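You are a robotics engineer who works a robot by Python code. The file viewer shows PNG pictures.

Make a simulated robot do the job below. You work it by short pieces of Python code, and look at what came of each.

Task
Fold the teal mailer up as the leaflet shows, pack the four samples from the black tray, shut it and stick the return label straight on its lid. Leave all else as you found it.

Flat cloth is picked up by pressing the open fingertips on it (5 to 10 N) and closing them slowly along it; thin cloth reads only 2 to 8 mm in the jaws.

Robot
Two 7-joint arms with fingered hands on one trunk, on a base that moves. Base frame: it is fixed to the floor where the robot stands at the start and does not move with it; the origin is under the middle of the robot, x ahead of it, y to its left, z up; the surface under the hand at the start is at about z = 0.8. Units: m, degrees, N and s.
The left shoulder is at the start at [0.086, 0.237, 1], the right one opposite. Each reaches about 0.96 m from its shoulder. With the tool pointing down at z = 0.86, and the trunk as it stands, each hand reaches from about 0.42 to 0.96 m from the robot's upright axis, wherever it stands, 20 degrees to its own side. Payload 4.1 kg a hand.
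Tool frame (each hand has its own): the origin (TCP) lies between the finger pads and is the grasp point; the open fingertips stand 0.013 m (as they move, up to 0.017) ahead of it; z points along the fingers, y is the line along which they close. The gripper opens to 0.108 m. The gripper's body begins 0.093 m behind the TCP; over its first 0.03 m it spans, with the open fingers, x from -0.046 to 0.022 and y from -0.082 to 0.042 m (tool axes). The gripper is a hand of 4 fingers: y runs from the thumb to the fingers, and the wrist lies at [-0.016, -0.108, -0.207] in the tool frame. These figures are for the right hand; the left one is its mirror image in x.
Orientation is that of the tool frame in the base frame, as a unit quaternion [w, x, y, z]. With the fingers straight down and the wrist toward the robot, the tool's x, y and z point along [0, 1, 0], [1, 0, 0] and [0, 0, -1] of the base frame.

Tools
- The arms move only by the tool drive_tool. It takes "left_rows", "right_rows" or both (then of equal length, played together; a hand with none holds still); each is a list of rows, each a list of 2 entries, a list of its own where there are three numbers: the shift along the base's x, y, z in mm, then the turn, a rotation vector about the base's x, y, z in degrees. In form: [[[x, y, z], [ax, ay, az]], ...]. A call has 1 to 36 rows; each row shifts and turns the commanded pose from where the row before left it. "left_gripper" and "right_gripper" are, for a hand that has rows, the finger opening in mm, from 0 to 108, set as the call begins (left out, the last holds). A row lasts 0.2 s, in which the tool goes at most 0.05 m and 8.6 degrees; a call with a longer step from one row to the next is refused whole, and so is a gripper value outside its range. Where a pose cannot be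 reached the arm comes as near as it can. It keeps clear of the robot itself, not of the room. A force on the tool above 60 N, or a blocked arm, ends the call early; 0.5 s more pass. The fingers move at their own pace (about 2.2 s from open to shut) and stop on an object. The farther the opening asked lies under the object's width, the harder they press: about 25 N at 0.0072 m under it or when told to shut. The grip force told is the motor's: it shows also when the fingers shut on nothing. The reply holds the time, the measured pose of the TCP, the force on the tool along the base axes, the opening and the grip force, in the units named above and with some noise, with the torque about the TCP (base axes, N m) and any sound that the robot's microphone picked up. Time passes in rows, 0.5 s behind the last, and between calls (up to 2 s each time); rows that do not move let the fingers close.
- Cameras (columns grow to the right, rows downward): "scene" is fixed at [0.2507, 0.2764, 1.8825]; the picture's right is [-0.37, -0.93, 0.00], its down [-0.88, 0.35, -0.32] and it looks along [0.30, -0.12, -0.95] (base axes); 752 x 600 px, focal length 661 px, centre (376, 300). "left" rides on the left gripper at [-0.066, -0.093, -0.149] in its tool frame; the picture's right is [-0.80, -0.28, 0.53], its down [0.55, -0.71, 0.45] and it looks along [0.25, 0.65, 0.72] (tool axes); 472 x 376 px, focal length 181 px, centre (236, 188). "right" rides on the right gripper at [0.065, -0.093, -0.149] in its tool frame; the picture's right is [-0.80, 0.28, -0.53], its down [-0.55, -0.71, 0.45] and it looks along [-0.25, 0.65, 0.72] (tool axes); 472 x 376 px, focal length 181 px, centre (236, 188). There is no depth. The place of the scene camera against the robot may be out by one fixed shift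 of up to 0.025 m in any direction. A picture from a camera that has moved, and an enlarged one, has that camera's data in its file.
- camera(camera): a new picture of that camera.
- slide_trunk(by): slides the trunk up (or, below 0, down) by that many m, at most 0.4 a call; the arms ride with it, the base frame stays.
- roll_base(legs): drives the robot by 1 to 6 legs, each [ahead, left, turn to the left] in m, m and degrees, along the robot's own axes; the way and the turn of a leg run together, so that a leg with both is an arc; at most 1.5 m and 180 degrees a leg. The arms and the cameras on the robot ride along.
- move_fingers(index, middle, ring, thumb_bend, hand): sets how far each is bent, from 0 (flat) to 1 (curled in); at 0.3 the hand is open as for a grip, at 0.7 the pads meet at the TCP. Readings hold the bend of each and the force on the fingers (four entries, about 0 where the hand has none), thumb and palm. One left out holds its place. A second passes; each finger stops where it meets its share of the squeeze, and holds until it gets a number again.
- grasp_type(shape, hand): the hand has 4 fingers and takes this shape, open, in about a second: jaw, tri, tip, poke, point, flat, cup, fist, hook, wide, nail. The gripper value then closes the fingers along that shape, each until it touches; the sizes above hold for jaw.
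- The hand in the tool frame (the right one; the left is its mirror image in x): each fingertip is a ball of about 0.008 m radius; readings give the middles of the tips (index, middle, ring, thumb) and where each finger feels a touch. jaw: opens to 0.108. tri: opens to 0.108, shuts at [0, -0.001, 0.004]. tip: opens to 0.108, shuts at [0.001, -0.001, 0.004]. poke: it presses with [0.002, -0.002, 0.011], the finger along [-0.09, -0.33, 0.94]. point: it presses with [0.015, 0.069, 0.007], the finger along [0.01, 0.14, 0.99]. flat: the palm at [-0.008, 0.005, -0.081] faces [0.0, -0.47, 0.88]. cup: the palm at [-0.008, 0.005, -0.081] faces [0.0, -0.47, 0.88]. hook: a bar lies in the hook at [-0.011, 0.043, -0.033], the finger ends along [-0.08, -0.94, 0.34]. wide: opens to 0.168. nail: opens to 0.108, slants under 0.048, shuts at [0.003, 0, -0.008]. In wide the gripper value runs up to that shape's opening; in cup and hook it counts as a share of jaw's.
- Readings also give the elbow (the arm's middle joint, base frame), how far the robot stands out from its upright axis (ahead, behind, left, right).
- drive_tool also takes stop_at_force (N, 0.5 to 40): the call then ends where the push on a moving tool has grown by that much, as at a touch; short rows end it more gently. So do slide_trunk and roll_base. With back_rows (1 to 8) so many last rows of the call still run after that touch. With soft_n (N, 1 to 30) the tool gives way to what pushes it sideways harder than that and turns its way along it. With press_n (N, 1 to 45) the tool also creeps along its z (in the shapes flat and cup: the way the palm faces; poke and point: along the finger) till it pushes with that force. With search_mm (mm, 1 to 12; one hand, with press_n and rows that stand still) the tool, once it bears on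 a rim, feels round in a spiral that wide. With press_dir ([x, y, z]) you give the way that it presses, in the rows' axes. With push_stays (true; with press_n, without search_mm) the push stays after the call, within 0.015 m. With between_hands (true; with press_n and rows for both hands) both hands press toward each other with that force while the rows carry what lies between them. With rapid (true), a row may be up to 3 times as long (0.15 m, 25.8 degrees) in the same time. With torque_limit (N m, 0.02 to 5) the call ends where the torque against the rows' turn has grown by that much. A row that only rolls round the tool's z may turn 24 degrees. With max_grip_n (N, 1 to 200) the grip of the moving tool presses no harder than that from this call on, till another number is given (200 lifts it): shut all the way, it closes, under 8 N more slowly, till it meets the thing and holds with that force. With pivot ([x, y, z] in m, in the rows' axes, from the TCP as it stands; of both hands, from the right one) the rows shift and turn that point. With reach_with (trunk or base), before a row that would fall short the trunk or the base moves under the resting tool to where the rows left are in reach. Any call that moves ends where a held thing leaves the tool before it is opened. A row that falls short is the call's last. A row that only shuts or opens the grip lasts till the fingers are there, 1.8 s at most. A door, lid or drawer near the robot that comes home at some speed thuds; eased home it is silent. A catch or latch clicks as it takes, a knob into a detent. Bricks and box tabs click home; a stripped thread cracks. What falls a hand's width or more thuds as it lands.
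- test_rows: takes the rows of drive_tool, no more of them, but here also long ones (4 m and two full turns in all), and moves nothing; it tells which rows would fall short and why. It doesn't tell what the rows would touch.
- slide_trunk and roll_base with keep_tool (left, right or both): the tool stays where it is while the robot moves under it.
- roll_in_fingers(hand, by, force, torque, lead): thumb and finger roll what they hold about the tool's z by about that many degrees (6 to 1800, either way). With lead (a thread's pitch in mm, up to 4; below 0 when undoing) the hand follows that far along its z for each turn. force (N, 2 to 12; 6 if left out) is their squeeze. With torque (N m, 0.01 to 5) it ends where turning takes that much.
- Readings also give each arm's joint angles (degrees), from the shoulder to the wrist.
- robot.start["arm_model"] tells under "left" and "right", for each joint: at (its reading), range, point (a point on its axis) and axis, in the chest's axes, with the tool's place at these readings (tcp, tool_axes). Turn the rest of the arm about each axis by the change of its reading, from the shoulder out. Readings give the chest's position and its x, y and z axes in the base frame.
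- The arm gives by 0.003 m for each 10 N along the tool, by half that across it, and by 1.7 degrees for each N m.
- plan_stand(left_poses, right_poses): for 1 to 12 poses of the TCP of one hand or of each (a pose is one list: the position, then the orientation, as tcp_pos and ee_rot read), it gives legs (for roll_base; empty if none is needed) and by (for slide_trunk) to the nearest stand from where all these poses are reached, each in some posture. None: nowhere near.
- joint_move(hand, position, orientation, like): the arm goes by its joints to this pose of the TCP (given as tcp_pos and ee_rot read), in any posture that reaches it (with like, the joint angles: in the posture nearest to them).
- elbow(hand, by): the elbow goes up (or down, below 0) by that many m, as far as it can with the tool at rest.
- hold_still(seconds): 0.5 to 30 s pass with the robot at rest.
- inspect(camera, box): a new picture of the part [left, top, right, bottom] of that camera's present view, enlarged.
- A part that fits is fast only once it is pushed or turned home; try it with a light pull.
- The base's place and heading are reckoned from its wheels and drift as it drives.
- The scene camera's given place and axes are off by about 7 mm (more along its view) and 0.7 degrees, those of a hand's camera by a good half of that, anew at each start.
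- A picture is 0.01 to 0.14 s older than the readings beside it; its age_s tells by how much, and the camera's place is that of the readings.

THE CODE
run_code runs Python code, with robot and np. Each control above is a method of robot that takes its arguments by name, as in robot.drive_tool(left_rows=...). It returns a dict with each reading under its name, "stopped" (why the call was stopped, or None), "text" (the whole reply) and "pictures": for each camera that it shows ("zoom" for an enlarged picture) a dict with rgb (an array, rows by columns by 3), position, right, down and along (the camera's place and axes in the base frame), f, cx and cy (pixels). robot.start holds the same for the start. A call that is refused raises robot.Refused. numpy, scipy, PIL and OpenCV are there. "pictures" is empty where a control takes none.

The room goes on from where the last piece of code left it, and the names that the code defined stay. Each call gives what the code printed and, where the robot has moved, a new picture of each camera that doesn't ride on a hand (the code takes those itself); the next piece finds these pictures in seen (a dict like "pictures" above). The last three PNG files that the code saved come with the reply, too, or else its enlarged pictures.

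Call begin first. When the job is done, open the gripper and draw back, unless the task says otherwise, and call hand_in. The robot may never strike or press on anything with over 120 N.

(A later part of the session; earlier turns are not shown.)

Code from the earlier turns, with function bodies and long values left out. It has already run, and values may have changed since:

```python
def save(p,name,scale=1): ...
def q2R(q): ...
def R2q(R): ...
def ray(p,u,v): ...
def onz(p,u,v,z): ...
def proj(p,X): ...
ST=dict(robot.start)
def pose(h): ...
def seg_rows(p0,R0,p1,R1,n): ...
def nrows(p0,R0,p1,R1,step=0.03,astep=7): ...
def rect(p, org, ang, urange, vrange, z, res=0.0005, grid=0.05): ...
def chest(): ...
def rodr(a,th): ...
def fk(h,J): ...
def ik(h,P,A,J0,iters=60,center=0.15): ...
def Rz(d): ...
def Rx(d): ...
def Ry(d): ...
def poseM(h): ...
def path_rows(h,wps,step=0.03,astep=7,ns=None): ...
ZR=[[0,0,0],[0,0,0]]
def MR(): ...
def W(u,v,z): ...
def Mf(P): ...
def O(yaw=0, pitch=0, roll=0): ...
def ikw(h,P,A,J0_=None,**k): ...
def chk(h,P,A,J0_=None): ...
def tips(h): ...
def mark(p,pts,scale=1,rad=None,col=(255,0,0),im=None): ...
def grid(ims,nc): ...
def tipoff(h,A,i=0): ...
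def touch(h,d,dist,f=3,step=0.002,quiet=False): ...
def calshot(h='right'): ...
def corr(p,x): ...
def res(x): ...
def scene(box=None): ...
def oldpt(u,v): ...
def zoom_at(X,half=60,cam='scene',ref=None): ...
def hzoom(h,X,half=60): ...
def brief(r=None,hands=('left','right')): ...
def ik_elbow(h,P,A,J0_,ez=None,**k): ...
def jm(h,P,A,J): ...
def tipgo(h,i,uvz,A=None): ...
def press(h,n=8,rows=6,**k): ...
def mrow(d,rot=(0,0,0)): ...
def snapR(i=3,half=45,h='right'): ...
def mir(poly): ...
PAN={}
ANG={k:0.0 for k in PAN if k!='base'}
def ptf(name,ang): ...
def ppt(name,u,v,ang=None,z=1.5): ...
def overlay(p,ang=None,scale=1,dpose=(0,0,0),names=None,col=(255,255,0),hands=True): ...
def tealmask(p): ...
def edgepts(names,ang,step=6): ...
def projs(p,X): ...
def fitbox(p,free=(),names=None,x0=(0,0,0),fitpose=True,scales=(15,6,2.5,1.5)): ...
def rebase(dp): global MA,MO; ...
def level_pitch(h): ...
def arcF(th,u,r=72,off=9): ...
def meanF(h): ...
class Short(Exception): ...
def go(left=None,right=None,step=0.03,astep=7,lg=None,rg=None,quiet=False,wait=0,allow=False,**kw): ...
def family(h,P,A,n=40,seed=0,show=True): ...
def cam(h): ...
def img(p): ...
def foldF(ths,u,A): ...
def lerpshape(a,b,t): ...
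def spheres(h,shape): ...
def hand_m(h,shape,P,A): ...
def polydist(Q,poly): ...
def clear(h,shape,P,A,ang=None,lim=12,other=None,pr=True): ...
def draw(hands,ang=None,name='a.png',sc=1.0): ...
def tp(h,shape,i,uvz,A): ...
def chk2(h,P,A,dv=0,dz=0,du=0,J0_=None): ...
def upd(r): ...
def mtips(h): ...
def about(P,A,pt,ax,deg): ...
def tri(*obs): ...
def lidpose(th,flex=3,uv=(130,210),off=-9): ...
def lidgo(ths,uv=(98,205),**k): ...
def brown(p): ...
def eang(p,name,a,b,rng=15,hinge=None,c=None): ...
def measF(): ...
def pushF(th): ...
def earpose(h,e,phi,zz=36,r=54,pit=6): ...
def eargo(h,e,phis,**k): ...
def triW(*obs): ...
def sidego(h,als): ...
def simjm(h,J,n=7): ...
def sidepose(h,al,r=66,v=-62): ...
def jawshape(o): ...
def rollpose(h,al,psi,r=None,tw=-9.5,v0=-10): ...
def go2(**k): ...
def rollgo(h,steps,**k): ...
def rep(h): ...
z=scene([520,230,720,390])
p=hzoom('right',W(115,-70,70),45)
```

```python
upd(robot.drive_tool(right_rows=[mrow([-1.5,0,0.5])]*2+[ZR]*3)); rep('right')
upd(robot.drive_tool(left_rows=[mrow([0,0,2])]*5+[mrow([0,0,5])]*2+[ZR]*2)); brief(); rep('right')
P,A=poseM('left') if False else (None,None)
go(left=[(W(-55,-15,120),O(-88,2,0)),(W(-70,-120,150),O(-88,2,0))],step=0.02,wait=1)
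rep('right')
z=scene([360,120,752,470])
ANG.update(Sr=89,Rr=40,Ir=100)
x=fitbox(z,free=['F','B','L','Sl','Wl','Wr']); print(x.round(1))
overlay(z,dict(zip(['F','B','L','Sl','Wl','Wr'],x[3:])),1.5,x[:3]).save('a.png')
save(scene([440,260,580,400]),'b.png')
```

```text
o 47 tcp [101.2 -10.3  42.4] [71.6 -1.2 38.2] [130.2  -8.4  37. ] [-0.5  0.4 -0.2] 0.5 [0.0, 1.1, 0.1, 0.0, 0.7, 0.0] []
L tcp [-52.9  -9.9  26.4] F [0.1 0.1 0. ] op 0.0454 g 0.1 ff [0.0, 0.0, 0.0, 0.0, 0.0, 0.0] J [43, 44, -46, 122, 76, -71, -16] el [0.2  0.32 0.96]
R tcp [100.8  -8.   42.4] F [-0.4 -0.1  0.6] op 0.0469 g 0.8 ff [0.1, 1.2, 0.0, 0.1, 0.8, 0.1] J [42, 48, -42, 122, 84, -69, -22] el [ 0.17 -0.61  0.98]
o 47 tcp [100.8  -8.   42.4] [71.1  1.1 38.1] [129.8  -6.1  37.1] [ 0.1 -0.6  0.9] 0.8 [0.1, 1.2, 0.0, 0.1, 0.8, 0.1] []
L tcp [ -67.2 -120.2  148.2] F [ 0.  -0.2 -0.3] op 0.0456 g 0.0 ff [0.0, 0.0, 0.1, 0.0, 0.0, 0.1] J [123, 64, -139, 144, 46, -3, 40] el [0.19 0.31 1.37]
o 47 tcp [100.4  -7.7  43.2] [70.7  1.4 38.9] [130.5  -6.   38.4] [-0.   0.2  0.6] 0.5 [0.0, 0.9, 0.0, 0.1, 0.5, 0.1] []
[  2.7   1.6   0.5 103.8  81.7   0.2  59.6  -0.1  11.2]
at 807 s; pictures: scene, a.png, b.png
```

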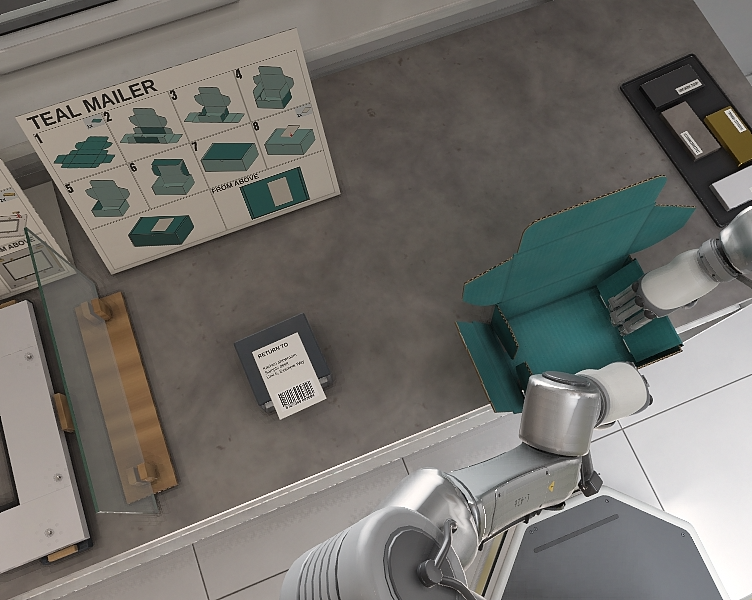

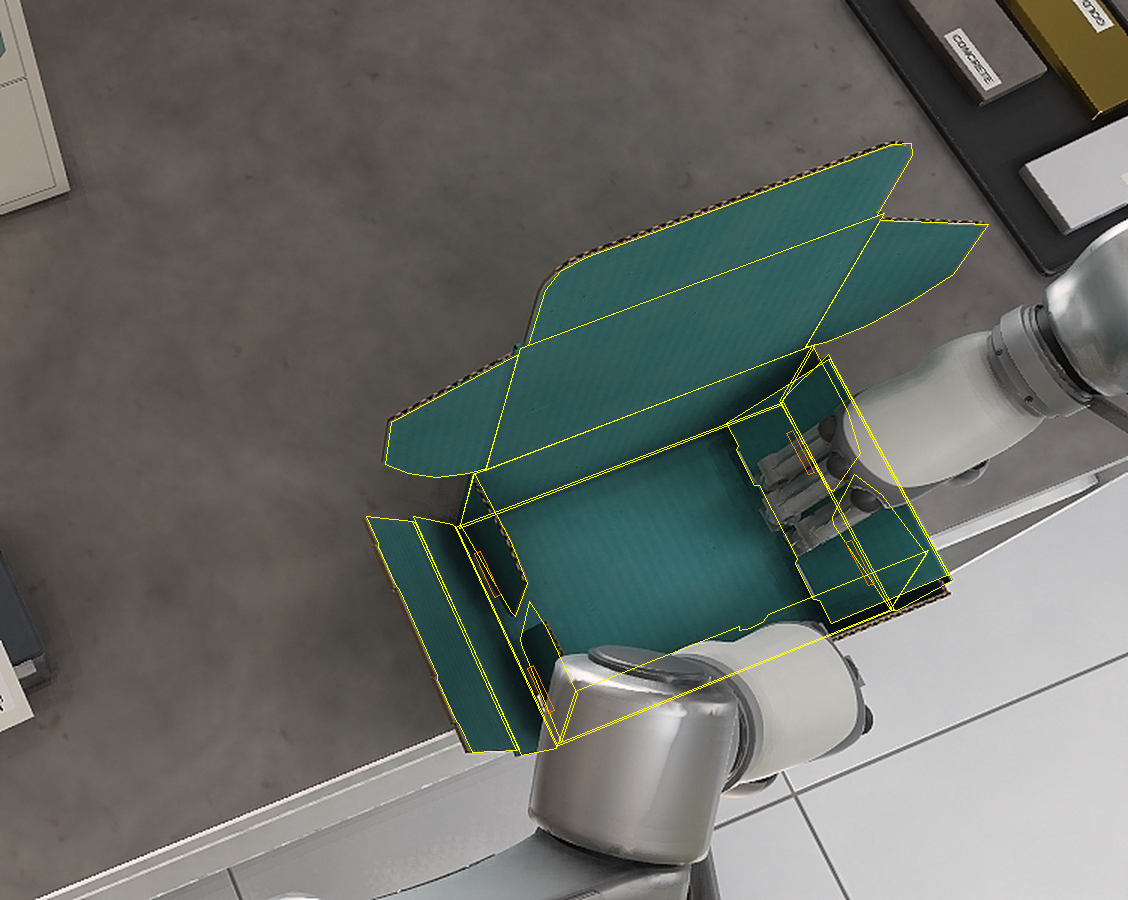

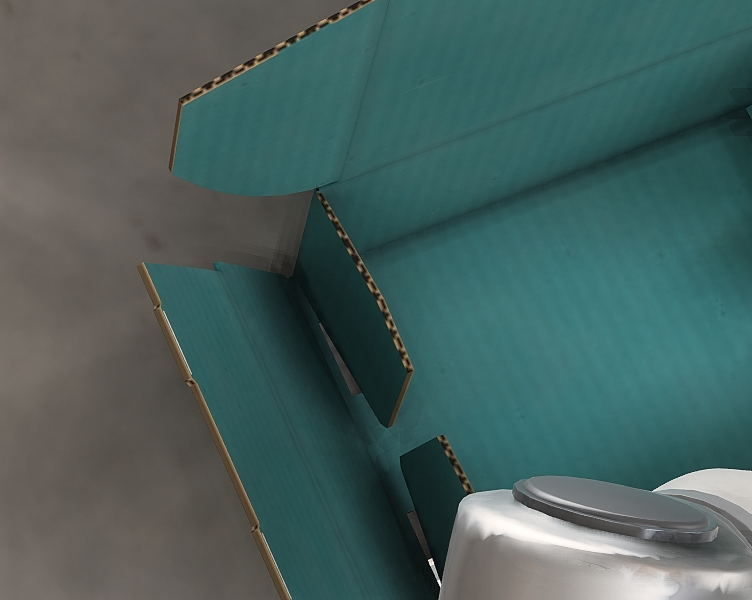

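```python
x=fitbox(z,free=['B','L','Sl','Wl','Wr','EBl'],names=['base','B','L','T','Wl','Wr','Sl','Rl','Il','EBl'],x0=(2.7,1.6,0.5),scales=(4,2.5,1.5)); print(x.round(1))
JL=[43,43,-47,121,75,-71,-17]; JR=[42,49,-42,122,84,-69,-23]
for P in [(-260,-60,260),(-300,-20,260),(-120,30,200),(-118,35,65)]:
    for A in [O(-88,0,0),O(-88,0,15),O(-88,0,-15)]:
        print(P,(MR().T@A[:,2]).round(2),end=' '); chk('left',W(*P),A,JL)
```

```text
[ 0.2  2.2  0.4 81.7  0.3 60.4  1.1 11.4 92.4]
(-260, -60, 260) [ 0.  0. -1.] left J [ 49  83 -20 125 125 -79 -31] err 0.0000 margin 19 elbow [0.09 0.46 1.17] wrist [-374.  -48.  468.]
(-260, -60, 260) [-0.01  0.26 -0.97] left J [ 36  86  -8 134 115 -69 -33] err 0.0000 margin 10 elbow [0.05 0.47 1.16] wrist [-372. -102.  465.]
(-260, -60, 260) [ 0.01 -0.26 -0.97] left J [ 57  79 -30 114 133 -87 -28] err 0.0000 margin 28 elbow [0.12 0.44 1.17] wrist [-376.    5.  457.]
(-300, -20, 260) [ 0.  0. -1.] left J [ 52  83 -25 114 126 -82 -40] err 0.0000 margin 30 elbow [0.1  0.46 1.17] wrist [-414.   -8.  468.]
(-300, -20, 260) [-0.01  0.26 -0.97] left J [ 38  85 -11 125 117 -73 -42] err 0.0000 margin 19 elbow [0.06 0.47 1.15] wrist [-412.  -62.  465.]
(-300, -20, 260) [ 0.01 -0.26 -0.97] left J [ 62  79 -38 103 134 -91 -37] err 0.0000 margin 24 elbow [0.13 0.44 1.18] wrist [-416.   45.  457.]
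(-120, 30, 200) [ 0.  0. -1.] left J [ 67  62 -47 117 107 -69 -22] err 0.0000 margin 27 elbow [0.22 0.37 1.14] wrist [-234.   42.  408.]
(-120, 30, 200) [-0.01  0.26 -0.97] left J [ 64  67 -48 128  91 -61 -19] err 0.0000 margin 16 elbow [0.2  0.39 1.14] wrist [-232.  -12.  405.]
(-120, 30, 200) [ 0.01 -0.26 -0.97] left J [ 68  57 -46 104 118 -80 -22] err 0.0000 margin 35 elbow [0.24 0.35 1.13] wrist [-236.   95.  397.]
(-118, 35, 65) [ 0.  0. -1.] left J [ 55  57 -53 115  94 -63 -27] err 0.0000 margin 29 elbow [0.21 0.37 1.06] wrist [-232.   47.  273.]
(-118, 35, 65) [-0.01  0.26 -0.97] left J [ 48  59 -52 125  74 -57 -23] err 0.0000 margin 19 elbow [0.18 0.39 1.04] wrist [-230.   -7.  270.]
(-118, 35, 65) [ 0.01 -0.26 -0.97] left J [ 57  52 -51 102 108 -73 -29] err 0.0000 margin 42 elbow [0.23 0.34 1.06] wrist [-234.  100.  262.]
at 807 s; pictures: none, as the robot has not moved
```

```python
rebase((1.5,2.0,0.4)); ANG.update(B=81.7,L=0.3,Sl=60.4,Wl=1.1,Wr=11.4,EBl=92.4,F=85)
go(left=[(W(-80,-110,230),O(-88,2,0)),(W(-200,-60,290),O(-88,0,0))],step=0.03)
P,A=W(-200,-60,290),O(-88,0,0)
J,err,mg,pts=ikw('left',P,A,JL,center=0); print(J.round(),err,mg,pts[3]); simjm('left',J)
```

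```text
frame [ 0.3831 -0.1274  0.    ] -0.6342473263557006
L tcp [-202.7  -61.9  291.1] F [ 0.  -0.4 -0.2] op 0.0456 g 0.0 ff [0.0, 0.0, 0.0, 0.0, 0.1, 0.0] J [111, 88, -107, 112, -37, 57, 119] el [0.1  0.42 1.32]
[ 55.  71. -17. 127. 119. -84. -16.] 1.9824742014170904e-16 16.70012091459367 [0.1547 0.427  1.1351]
tcp [-196.  -65.  291.] el [0.1  0.42 1.32]
tcp [-89. -11. 405.] el [0.12 0.42 1.3 ]
tcp [-71.  60. 499.] el [0.14 0.41 1.28]
tcp [-107.  123.  508.] el [0.15 0.42 1.25]
tcp [-145.  131.  436.] el [0.16 0.42 1.21]
tcp [-168.   61.  345.] el [0.16 0.42 1.17]
tcp [-200.  -60.  290.] el [0.15 0.43 1.14]
at 811 s; pictures: scene
```

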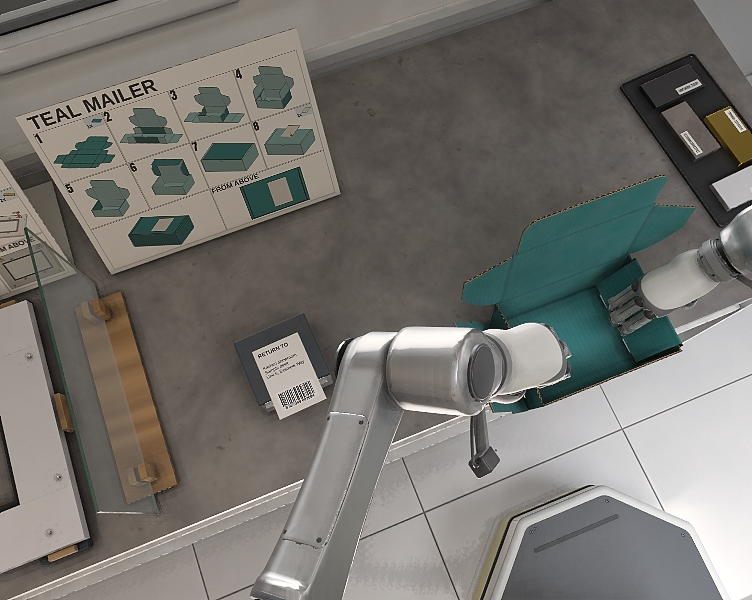

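```python
P,A=W(-290,-60,320),O(-88,0,0)
go(left=(P,A),step=0.03)
J,err,mg,pts=ikw('left',P,A,JL,center=0); print(J.round(),err,mg,pts[3]); simjm('left',J)
jm('left',P,A,J)
# candidate pinch poses on the left back ear
for roll in (10,18):
  for pit in (0,-8):
    A=O(-90,pit,roll)
    for B in (81.7,91):
        X=ppt('EBl',-(118+40),80+62,{**ANG,'B':B}); 
        print(roll,pit,B,X.round(1),end=' '); clear('left',jawshape(24),W(*X),A,{'B':B},lim=14)
```

```text
L tcp [-290.3  -59.   321.1] F [-0.2 -0.1 -0.4] op 0.0456 g 0.1 ff [0.0, 0.0, 0.0, 0.1, 0.0, 0.0] J [110, 96, -105, 105, -35, 70, 111] el [0.05 0.44 1.31]
[ 50.  81. -11. 119. 129. -89. -29.] 1.9764839194382872e-16 25.480328834362112 [0.0977 0.4585 1.1666]
tcp [-284.  -63.  323.] el [0.05 0.44 1.31]
tcp [-183.   16.  452.] el [0.07 0.44 1.29]
tcp [-187.   97.  562.] el [0.09 0.44 1.28]
tcp [-248.  163.  568.] el [0.1  0.44 1.25]
tcp [-287.  166.  478.] el [0.11 0.45 1.23]
tcp [-285.   82.  373.] el [0.11 0.45 1.2 ]
tcp [-290.  -60.  320.] el [0.1  0.46 1.17]
L tcp [-290.6  -60.4  319.8] F [ 0.3  0.5 -0.1] op 0.0456 g 0.0 ff [0.1, 0.0, 0.0, 0.0, 0.0, 0.1] J [52, 82, -12, 119, 130, -89, -28] el [0.1  0.46 1.17]
10 0 81.7 [-116.3   46.4   72.1] left {'B:r': 5, 'B:rtip': 4, 'L:r': 5, 'L:rtip': 6, 'EBl:itip': 10, 'EBl:mtip': 11, 'EBl:ttip': 11, 'EBl:t': 13, 'EBl:i': 12, 'EBl:rtip': 12, 'Sl:ttip': 10, 'Sl:t': 11, 'Rl:t': 12, 'Il:t': 12, 'Wl:rtip': 12}
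10 0 91 [-116.3   35.4   66.3] left {'B:r': 3, 'B:rtip': 3, 'L:r': 3, 'L:palm': 6, 'L:rtip': 8, 'EBl:itip': 10, 'EBl:mtip': 11, 'EBl:ttip': 11, 'EBl:t': 13, 'EBl:i': 12, 'EBl:rtip': 12, 'Sl:ttip': 7, 'Sl:t': 8, 'Rl:t': 9, 'Il:t': 10, 'Wl:wrist': 11, 'Wl:palm': 7, 'Wl:palmtip': 11, 'Wl:rtip': 14}
10 -8 81.7 [-116.3   46.4   72.1] left {'B:r': 4, 'B:rtip': 4, 'L:r': 5, 'L:rtip': 7, 'EBl:itip': 10, 'EBl:mtip': 11, 'EBl:ttip': 12, 'EBl:t': 13, 'EBl:i': 12, 'EBl:rtip': 12, 'Sl:ttip': 12, 'Sl:t': 13, 'Rl:t': 14, 'Wl:rtip': 13}
10 -8 91 [-116.3   35.4   66.3] left {'B:r': 2, 'B:rtip': 3, 'L:r': 2, 'L:palm': 5, 'L:rtip': 9, 'EBl:itip': 10, 'EBl:mtip': 11, 'EBl:ttip': 12, 'EBl:t': 13, 'EBl:i': 12, 'EBl:rtip': 12, 'Sl:ttip': 9, 'Sl:t': 10, 'Rl:t': 12, 'Il:t': 14, 'Wl:wrist': 12, 'Wl:palm': 8, 'Wl:palmtip': 12}
18 0 81.7 [-116.3   46.4   72.1] left {'B:r': 7, 'B:rtip': 6, 'L:r': 7, 'L:rtip': 6, 'EBl:itip': 10, 'EBl:mtip': 11, 'EBl:ttip': 11, 'EBl:t': 13, 'EBl:i': 12, 'EBl:rtip': 12, 'Sl:ttip': 10, 'Sl:t': 11, 'Rl:t': 11, 'Il:t': 12, 'Wl:rtip': 12}
18 0 91 [-116.3   35.4   66.3] left {'B:r': 5, 'B:rtip': 4, 'L:r': 5, 'L:rtip': 6, 'EBl:itip': 10, 'EBl:mtip': 11, 'EBl:ttip': 11, 'EBl:t': 13, 'EBl:i': 12, 'EBl:rtip': 12, 'Sl:ttip': 8, 'Sl:t': 8, 'Rl:t': 9, 'Il:t': 9, 'Wl:rtip': 12}
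18 -8 81.7 [-116.3   46.4   72.1] left {'B:r': 5, 'B:rtip': 5, 'L:r': 6, 'L:rtip': 6, 'EBl:itip': 10, 'EBl:mtip': 11, 'EBl:ttip': 12, 'EBl:t': 13, 'EBl:i': 12, 'EBl:rtip': 12, 'Sl:ttip': 12, 'Sl:t': 13, 'Rl:t': 14, 'Wl:rtip': 12}
18 -8 91 [-116.3   35.4   66.3] left {'B:r': 4, 'B:rtip': 3, 'L:r': 4, 'L:rtip': 7, 'EBl:itip': 10, 'EBl:mtip': 11, 'EBl:ttip': 12, 'EBl:t': 13, 'EBl:i': 12, 'EBl:rtip': 12, 'Sl:ttip': 9, 'Sl:t': 10, 'Rl:t': 12, 'Il:t': 13, 'Wl:rtip': 13}
at 817 s; pictures: scene
```

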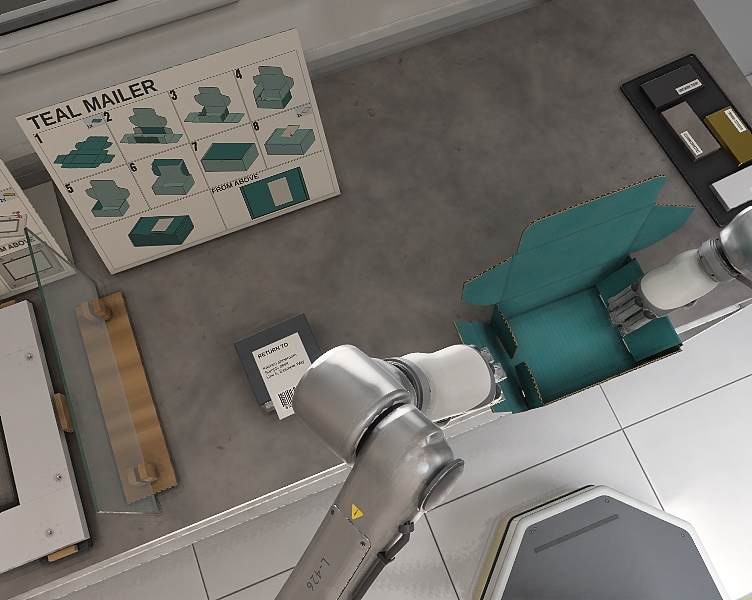

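```python
A=O(-90,-3,14)
X=ppt('EBl',-(118+47),80+55,ANG); print(X)
clear('left',jawshape(26),W(*X),A,lim=10)
for dz in (30,60,100,150): clear('left',jawshape(26),W(X[0],X[1]-dz*0.2,X[2]+dz),A,lim=10)
go(left=[(W(-150,0,260),O(-90,-3,6)),(W(X[0],X[1]-14,X[2]+80),A)],lg=26,step=0.03)
go(left=(W(*X),A),step=0.01,stop_at_force=4,wait=1)
save(scene([440,260,580,400]),'a.png')
save(hzoom('left',W(*X),70),'b.png',1.5)
print(mtips('left'))
```

```text
[-116.0318   38.4779   66.166 ]
left {'Sl:ttip': 7, 'Sl:t': 8, 'Rl:t': 10}
left {}
left {}
left {}
left {}
L tcp [-116.6   26.1  147.8] F [ 0.7 -0.1  0.7] op 0.0267 g 0.0 ff [0.0, 0.0, 0.0, 0.0, 0.0, 0.1] J [52, 55, -39, 128, 80, -74, -18] el [0.2  0.37 1.05]
L tcp [-114.3   37.6   63.8] F [0.7 0.8 0. ] op 0.0267 g 0.0 ff [0.0, 0.0, 0.1, 0.0, 0.0, 0.0] J [45, 52, -44, 124, 72, -68, -24] el [0.19 0.36 1.  ]
[[ -93.4   31.    56.9]
 [ -93.9   49.    61.6]
 [ -93.3   64.3   69.4]
 [-135.    39.2   62.1]]
at 824 s; pictures: scene, a.png, b.png
```

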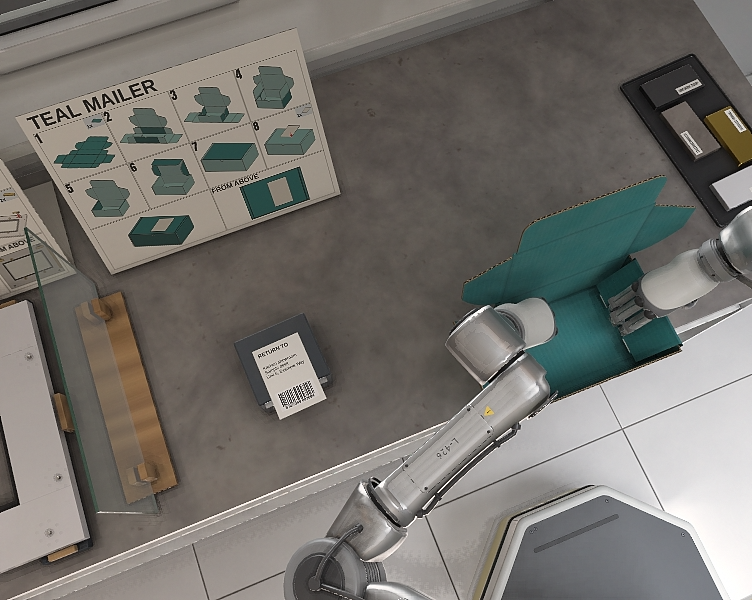

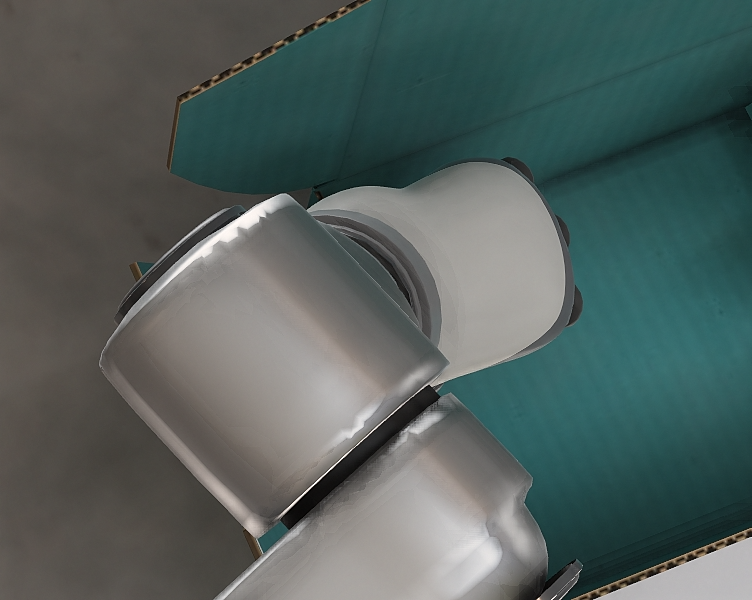

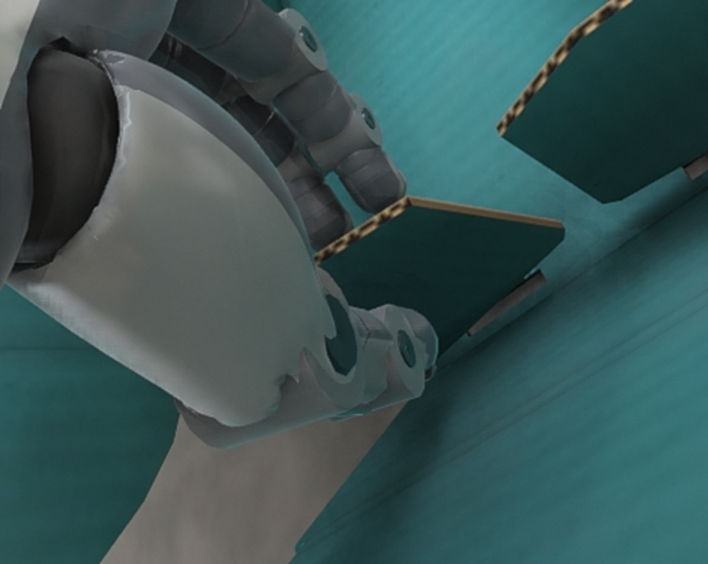

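```python
upd(robot.drive_tool(left_rows=[ZR]*4,left_gripper=0,max_grip_n=22)); brief(hands=('left',))
upd(robot.move_fingers(hand='right',index=0.46,middle=0.46,ring=0.48)); rep('right')
z0=scene([520,230,720,390])
P0,A0=np.array(ST['left_tcp_pos']),pose('left')[1].as_matrix()
for d in (3,6,8):
    T=about(P0,A0,(0,76.5,1.5),(1,0,0),d)
    go2(left=T,step=0.003,astep=1.5,wait=3,quiet=True); print(d,Mf(T[0]).round(1),Mf(ST['left_tcp_pos']).round(1),meanF('left').round(1),ST['left_finger forces']); rep('right')
z1=scene([520,230,720,390])
save(z0,'a.png'); save(z1,'b.png'); save(hzoom('left',Mf(P0) if False else P0,70),'c.png',1.5)
```

```text
STOPPED: stopped in row 4 (right hand): the held thing left the tool; the commanded pose is now the measured one
L tcp [-114.    37.5   64. ] F [ 0.3 -0.   0.1] op 0.0 g 22.5 ff [10.1, 8.0, 3.0, 0.0, 19.8, 0.0] J [45, 52, -44, 124, 72, -68, -24] el [0.19 0.36 1.  ]
o 54 tcp [ 98.4 -11.7  43.4] [53.4 -2.3 39.1] [127.7  -9.8  38.4] [-0.5 -0.   0.3] 0.9 [0.2, 0.0, 0.2, 0.0, 0.1, 0.0] []
3 [-114.3   34.5   61.8] [-114.6   33.2   62.7] [ 0.2 -0.5  1.6] [11.5, 6.8, 1.9, 0.1, 19.9, 0.0]
o 55 tcp [ 98.4 -11.8  43.4] [55.9 -2.8 39.2] [127.7  -9.9  38.4] [-0.2  0.1  0.9] 0.7 [0.0, 0.5, 0.2, 0.0, 0.3, 0.0] []
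STOPPED: stopped in row 2 (right hand): the held thing left the tool; the commanded pose is now the measured one
L tcp [-115.    33.3   62.5] F [ 1.4 -1.   0.5] op 0.0 g 21.4 ff [11.2, 6.9, 1.9, 0.0, 19.5, 0.0] J [43, 52, -45, 126, 68, -67, -23] el [0.18 0.36 1.  ]
6 [-114.3   31.4   59.5] [-113.3   31.3   58.9] [ 0.3 -1.3  2.3] [11.2, 9.0, 1.9, 0.0, 21.9, 0.0]
o 55 tcp [ 98.4 -11.9  43.4] [56.7 -2.9 39.7] [127.7 -10.   38.4] [ 0.4 -0.2  1. ] 0.3 [0.0, 0.6, 0.0, 0.1, 0.4, 0.0] []
STOPPED: stopped in row 4 (right hand): the held thing left the tool; the commanded pose is now the measured one
L tcp [-114.8   29.3   59.6] F [0.6 0.1 0.5] op 0.0 g 22.6 ff [11.1, 8.4, 2.1, 0.1, 21.1, 0.0] J [41, 52, -46, 130, 60, -66, -22] el [0.17 0.37 0.98]
8 [-114.3   29.4   57.9] [-114.7   28.9   59.1] [ 0.4 -0.1  3.2] [10.7, 8.7, 1.9, 0.0, 20.6, 0.0]
o 55 tcp [ 98.3 -12.   43.3] [60.7 -1.9 40. ] [127.6 -10.1  38.3] [-0.4  0.5 -0.4] 0.9 [0.1, 0.7, 0.0, 0.0, 0.1, 0.0] []
at 836 s; pictures: scene, a.png, b.png, c.png
```

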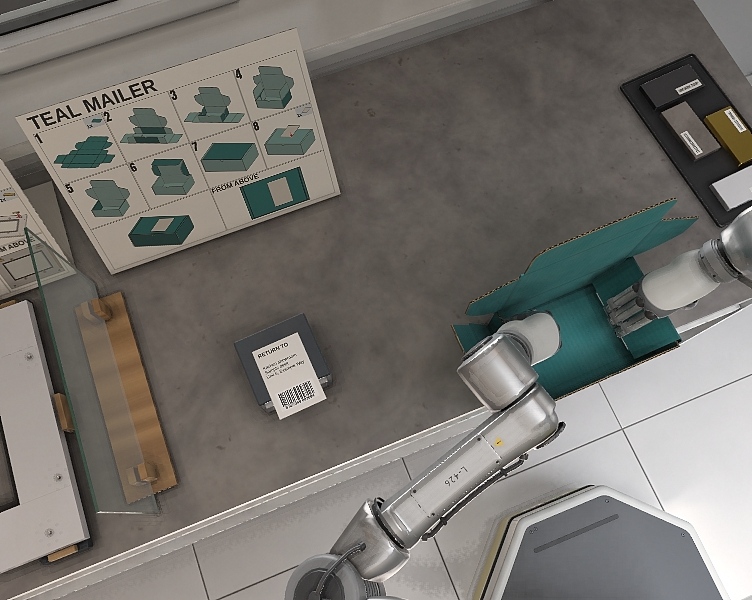

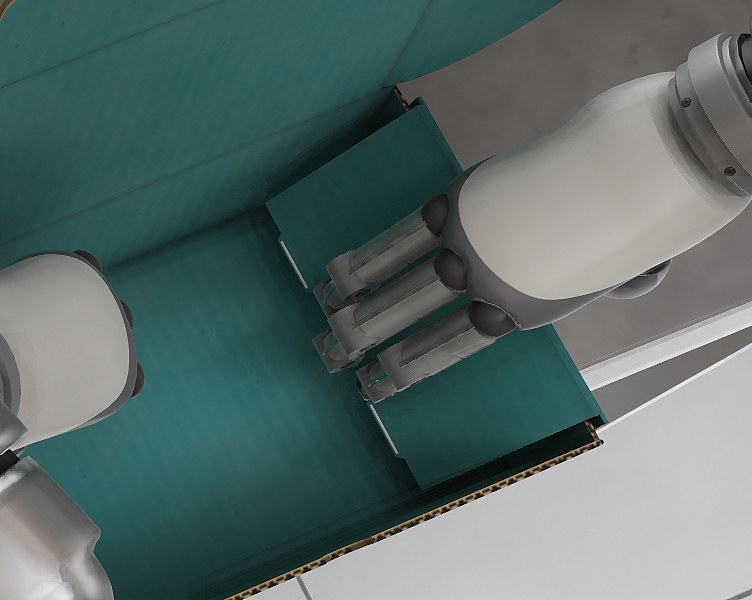

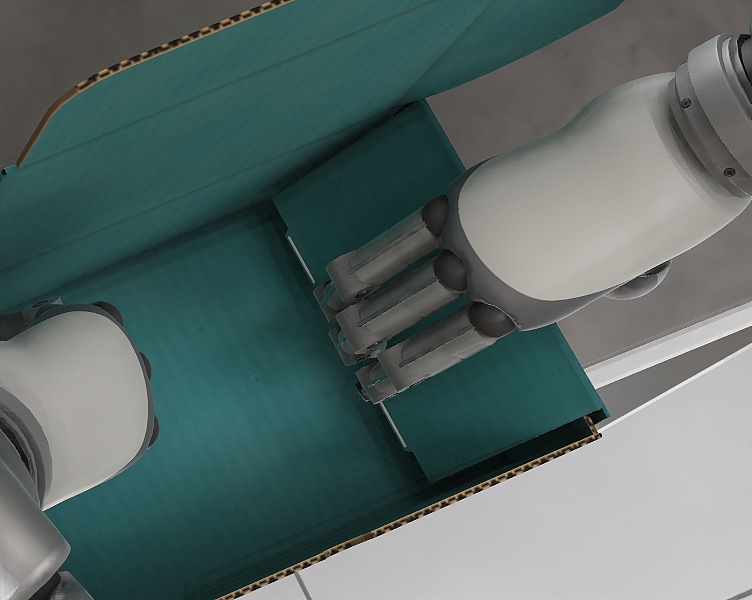

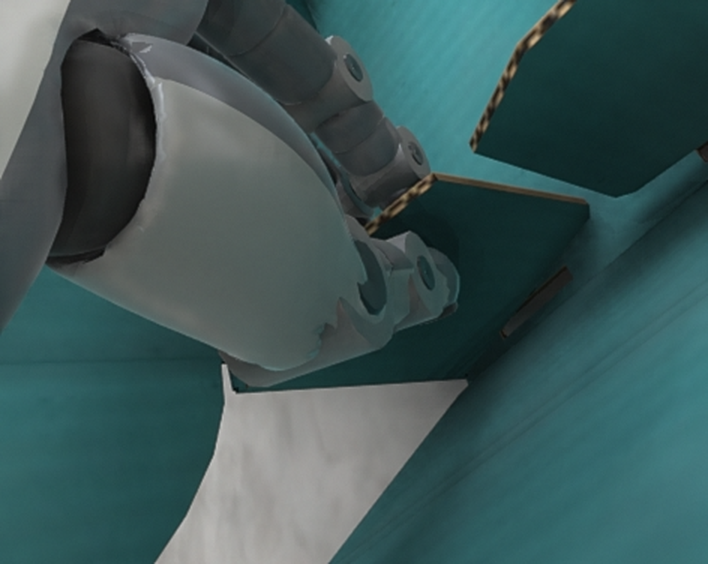

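```python
def drv(**k):
    for i in range(4):
        r=upd(robot.drive_tool(**k))
        if not (r['stopped'] and 'held thing left' in r['stopped']): break
    return r
r=drv(left_rows=[ZR]*8,press_n=10,push_stays=True,press_dir=[0,0,-1]); brief(r,('left',))
for b in (0.52,0.56,0.60):
    upd(robot.move_fingers(hand='right',index=b,middle=b,ring=b)); rep('right'); print(ST['right_bend'],ST['left_contact_force'])
    if sum(ST['right_finger forces'][:3])>10: break
save(scene([520,230,720,390]),'a.png')
save(hzoom('right',W(115,-70,70),45),'c.png',1.5)
```

```text
L tcp [-115.    28.9   56.8] F [ 0.8 -1.5  8.7] op 0.0 g 22.0 ff [11.1, 9.2, 2.0, 0.0, 21.4, 0.1] J [40, 52, -46, 130, 60, -65, -23] el [0.17 0.37 0.98]
o 47 tcp [ 98.6 -12.2  43.7] [64.2 -3.3 41.1] [127.9 -10.2  38.7] [-0.4 -0.2  0.1] 0.1 [0.6, 0.2, 0.0, 0.0, 0.0, 0.0] []
[0.52, 0.5, 0.52, 0.54] [-2.0, -0.9, 10.3]
o 38 tcp [ 98.1 -12.2  43.6] [71.9 -3.1 40.8] [127.4 -10.2  38.6] [-0.7 -0.4  0. ] 1.0 [1.7, 0.0, 0.1, 0.0, 0.1, 0.0] []
[0.58, 0.56, 0.56, 0.54] [-3.1, -1.8, 10.0]
o 38 tcp [ 98.3 -13.4  43.9] [77.4 -3.5 41.2] [127.6 -11.4  38.9] [-1.3 -0.2 -0.6] 0.9 [0.1, 0.9, 0.0, 0.0, 0.0, 0.0] []
[0.58, 0.6, 0.6, 0.55] [-1.8, -1.3, 9.8]
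at 843 s; pictures: scene, a.png, c.png
```

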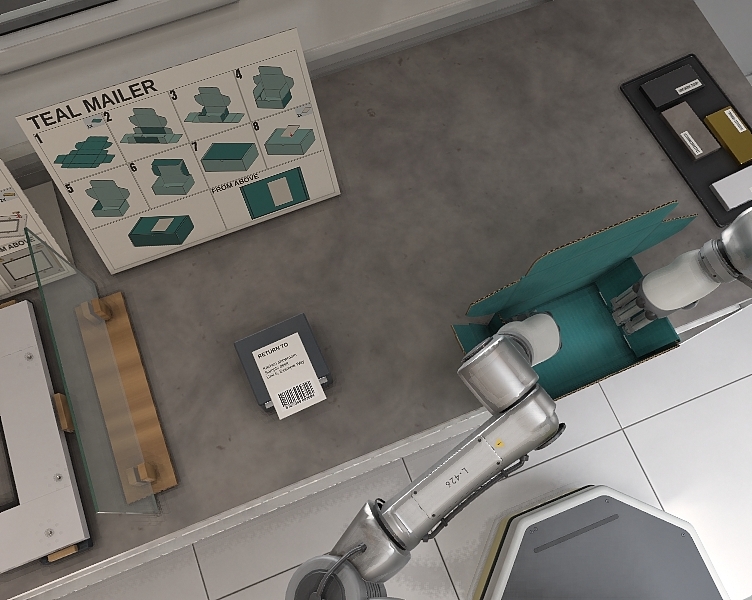

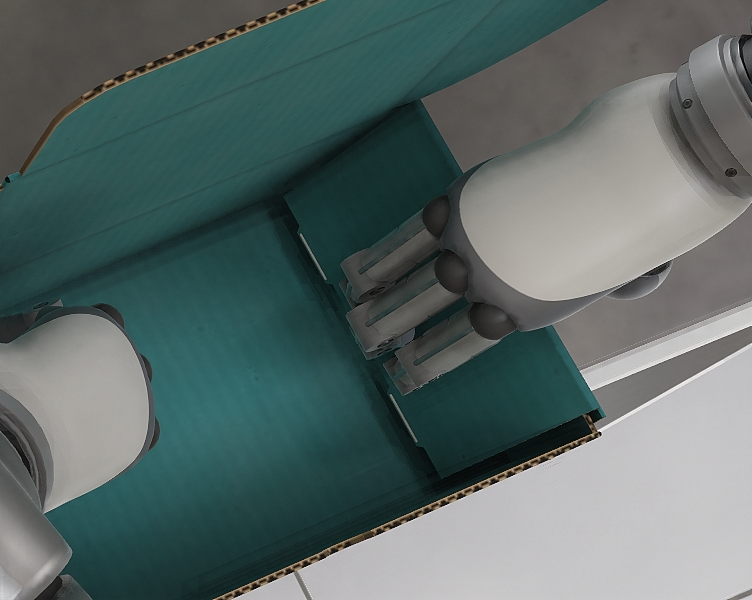

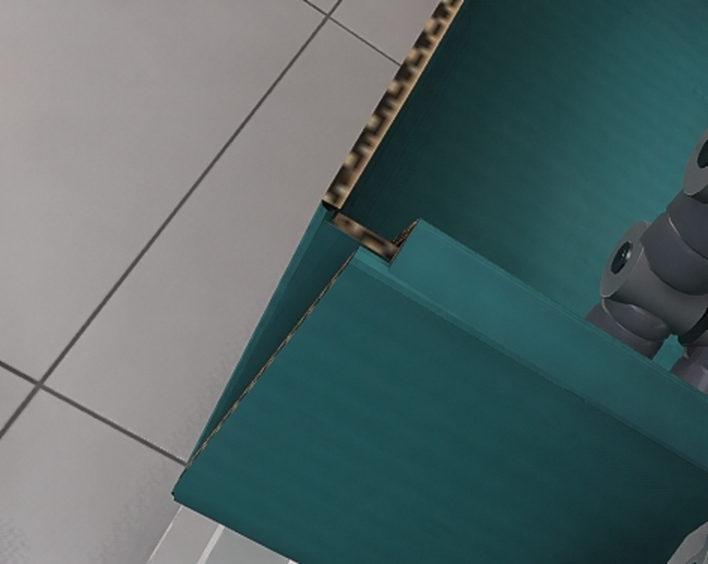

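```python
drv(right_rows=[mrow([0,0,-3])]*3+[ZR]*2); rep('right')
for b in (0.63,0.66,0.69,0.72):
    upd(robot.move_fingers(hand='right',index=b,middle=b,ring=b)); rep('right'); print(ST['right_bend'],ST['left_contact_force'])
    if sum(ST['right_finger forces'][:3])>8: break
save(scene([520,230,720,390]),'a.png')
save(hzoom('right',W(115,-70,70),45),'c.png',1.5)
save(hzoom('left',W(105,-40,30),35),'b.png',1.5)
```

```text
o 35 tcp [ 99.1 -12.3  34. ] [79.  -2.  31.8] [128.4 -10.3  29. ] [-1.   0.5  0.6] 0.9 [0.2, 1.3, 0.0, 0.0, 0.0, 0.1] []
o 32 tcp [ 99.2 -12.5  34.1] [74.9 -4.7 29.3] [126.7 -10.4  28.9] [-1.9  0.4  1. ] 0.1 [0.7, 0.0, 0.1, 0.0, 0.0, 0.0] []
[0.63, 0.57, 0.63, 0.55] [-2.4, 0.4, 10.2]
o 30 tcp [ 99.1 -12.5  34.2] [84.1 -3.4 30.1] [126.6 -10.4  29. ] [-0.8  0.8  0.8] 0.5 [0.0, 0.9, 0.0, 0.1, 0.0, 0.1] []
[0.64, 0.65, 0.66, 0.55] [-2.5, 0.2, 9.4]
o 24 tcp [ 98.8 -12.5  33.7] [91.9 -3.  30.6] [126.2 -10.4  28.5] [-1.3  0.3 -0.8] 1.1 [0.0, 1.6, 0.0, 0.1, 0.1, 0.0] []
[0.69, 0.7, 0.69, 0.55] [-1.2, 0.1, 10.4]
o 18 tcp [ 99.  -12.5  34. ] [93.  -2.6 32.6] [126.5 -10.4  28.8] [-1.1  0.4  0.4] 0.4 [0.3, 0.0, 0.9, 0.1, 0.0, 0.0] []
[0.72, 0.71, 0.72, 0.55] [-2.3, 0.4, 9.9]
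at 850 s; pictures: scene, a.png, c.png, b.png
```

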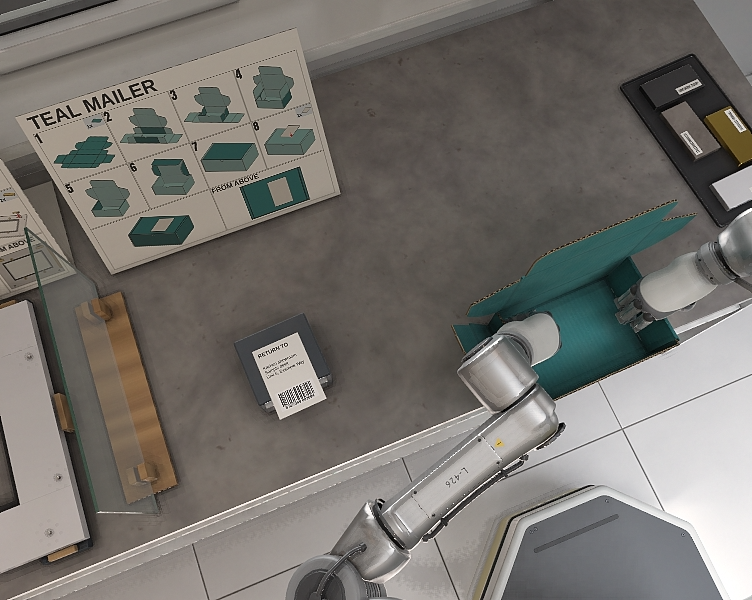

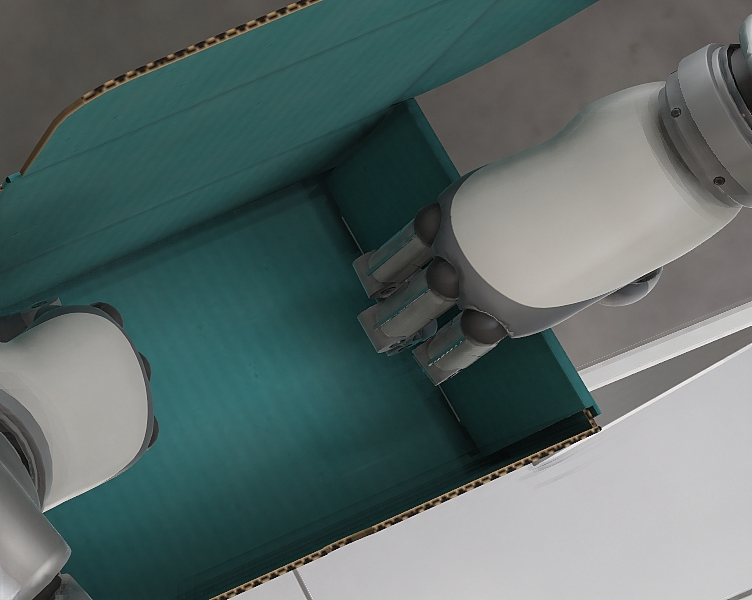

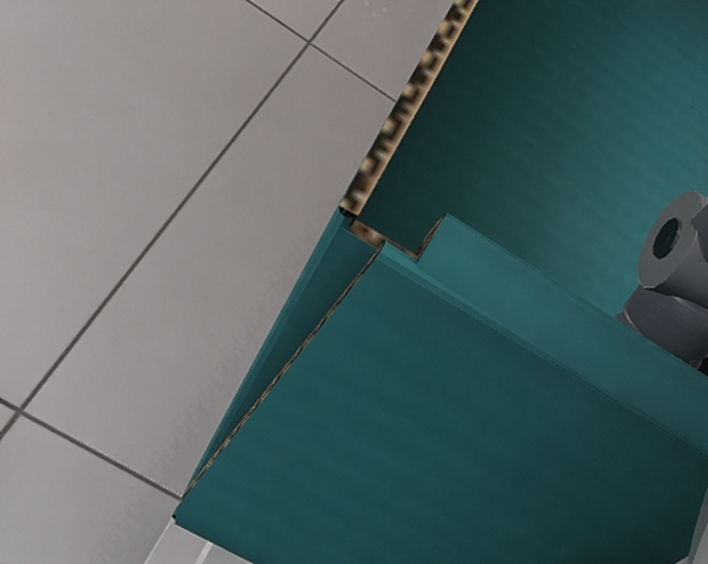

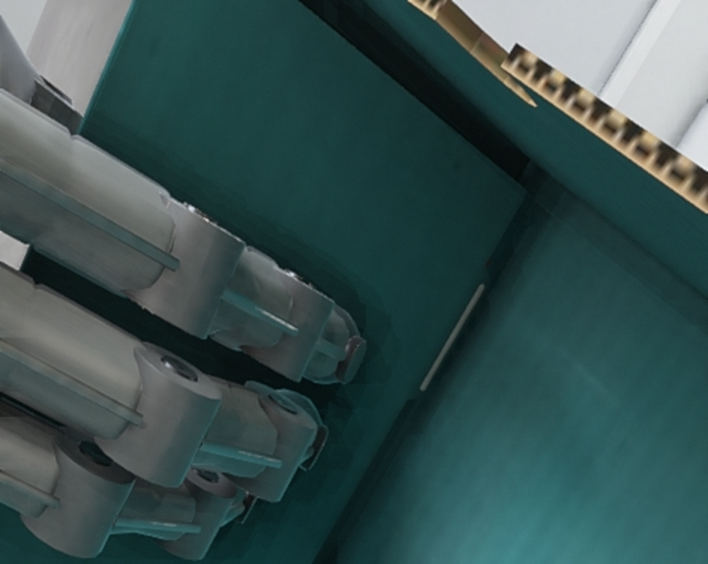

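```python
def snd(r): 
    s=[l for l in r['text'].split('\n') if 'sound' in l.lower() or 'click' in l.lower()]
    if s: print('SOUND',s)
for tb in (0.58,0.61,0.64):
    r=drv(right_rows=[mrow([2,0,-0.7])]*2+[ZR]*2); snd(r); rep('right')
    r=upd(robot.move_fingers(hand='right',thumb_bend=tb)); snd(r); rep('right'); print(ST['right_bend'],ST['left_contact_force'])
    if sum(ST['right_finger forces'][:3])>10: break
save(scene([520,230,720,390]),'a.png')
save(hzoom('right',W(115,-70,70),45),'c.png',1.5)
save(hzoom('left',W(105,-40,30),35),'b.png',1.5)
```

```text
o 18 tcp [102.5 -13.6  33.6] [99.5 -3.4 32.9] [131.3 -11.2  28.3] [-1.9 -1.2  0.6] 0.8 [0.0, 0.4, 1.5, 0.0, 0.1, 0.0] []
o 15 tcp [102.2 -13.5  33.7] [99.  -2.1 32.6] [129.  -12.2  28.9] [-2.3 -0.1 -0.1] 0.6 [0.0, 0.6, 1.2, 0.1, 0.0, 0.0] []
[0.72, 0.72, 0.72, 0.56] [-2.6, -0.1, 9.2]
o 14 tcp [105.6 -12.8  32.7] [104.2  -1.8  31.8] [132.4 -11.4  27.8] [-4.6  0.2 -0.5] 2.7 [1.0, 1.9, 1.5, 0.0, 0.1, 0.1] []
o 11 tcp [106.9 -11.3  32.5] [101.3  -0.6  32.3] [127.2 -11.1  25.7] [-1.9 -0.7  0.9] 1.0 [1.0, 0.0, 0.8, 0.1, 0.3, 0.0] []
[0.72, 0.72, 0.72, 0.68] [-1.6, -0.2, 10.5]
o 11 tcp [110.7 -11.8  30.7] [107.3  -0.6  31.9] [132.4 -11.   26.2] [-4.2  0.6 -0.3] 2.4 [0.9, 1.2, 2.6, 0.0, 0.1, 0.1] []
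o 9 tcp [110.1 -12.   30.5] [106.1  -1.5  29.2] [128.9 -11.5  27. ] [-3.7  0.8  0. ] 3.7 [1.3, 1.6, 3.0, 0.0, 1.9, 0.1] []
[0.72, 0.72, 0.71, 0.62] [-1.8, -2.3, 9.7]
at 858 s; pictures: scene, a.png, c.png, b.png
```

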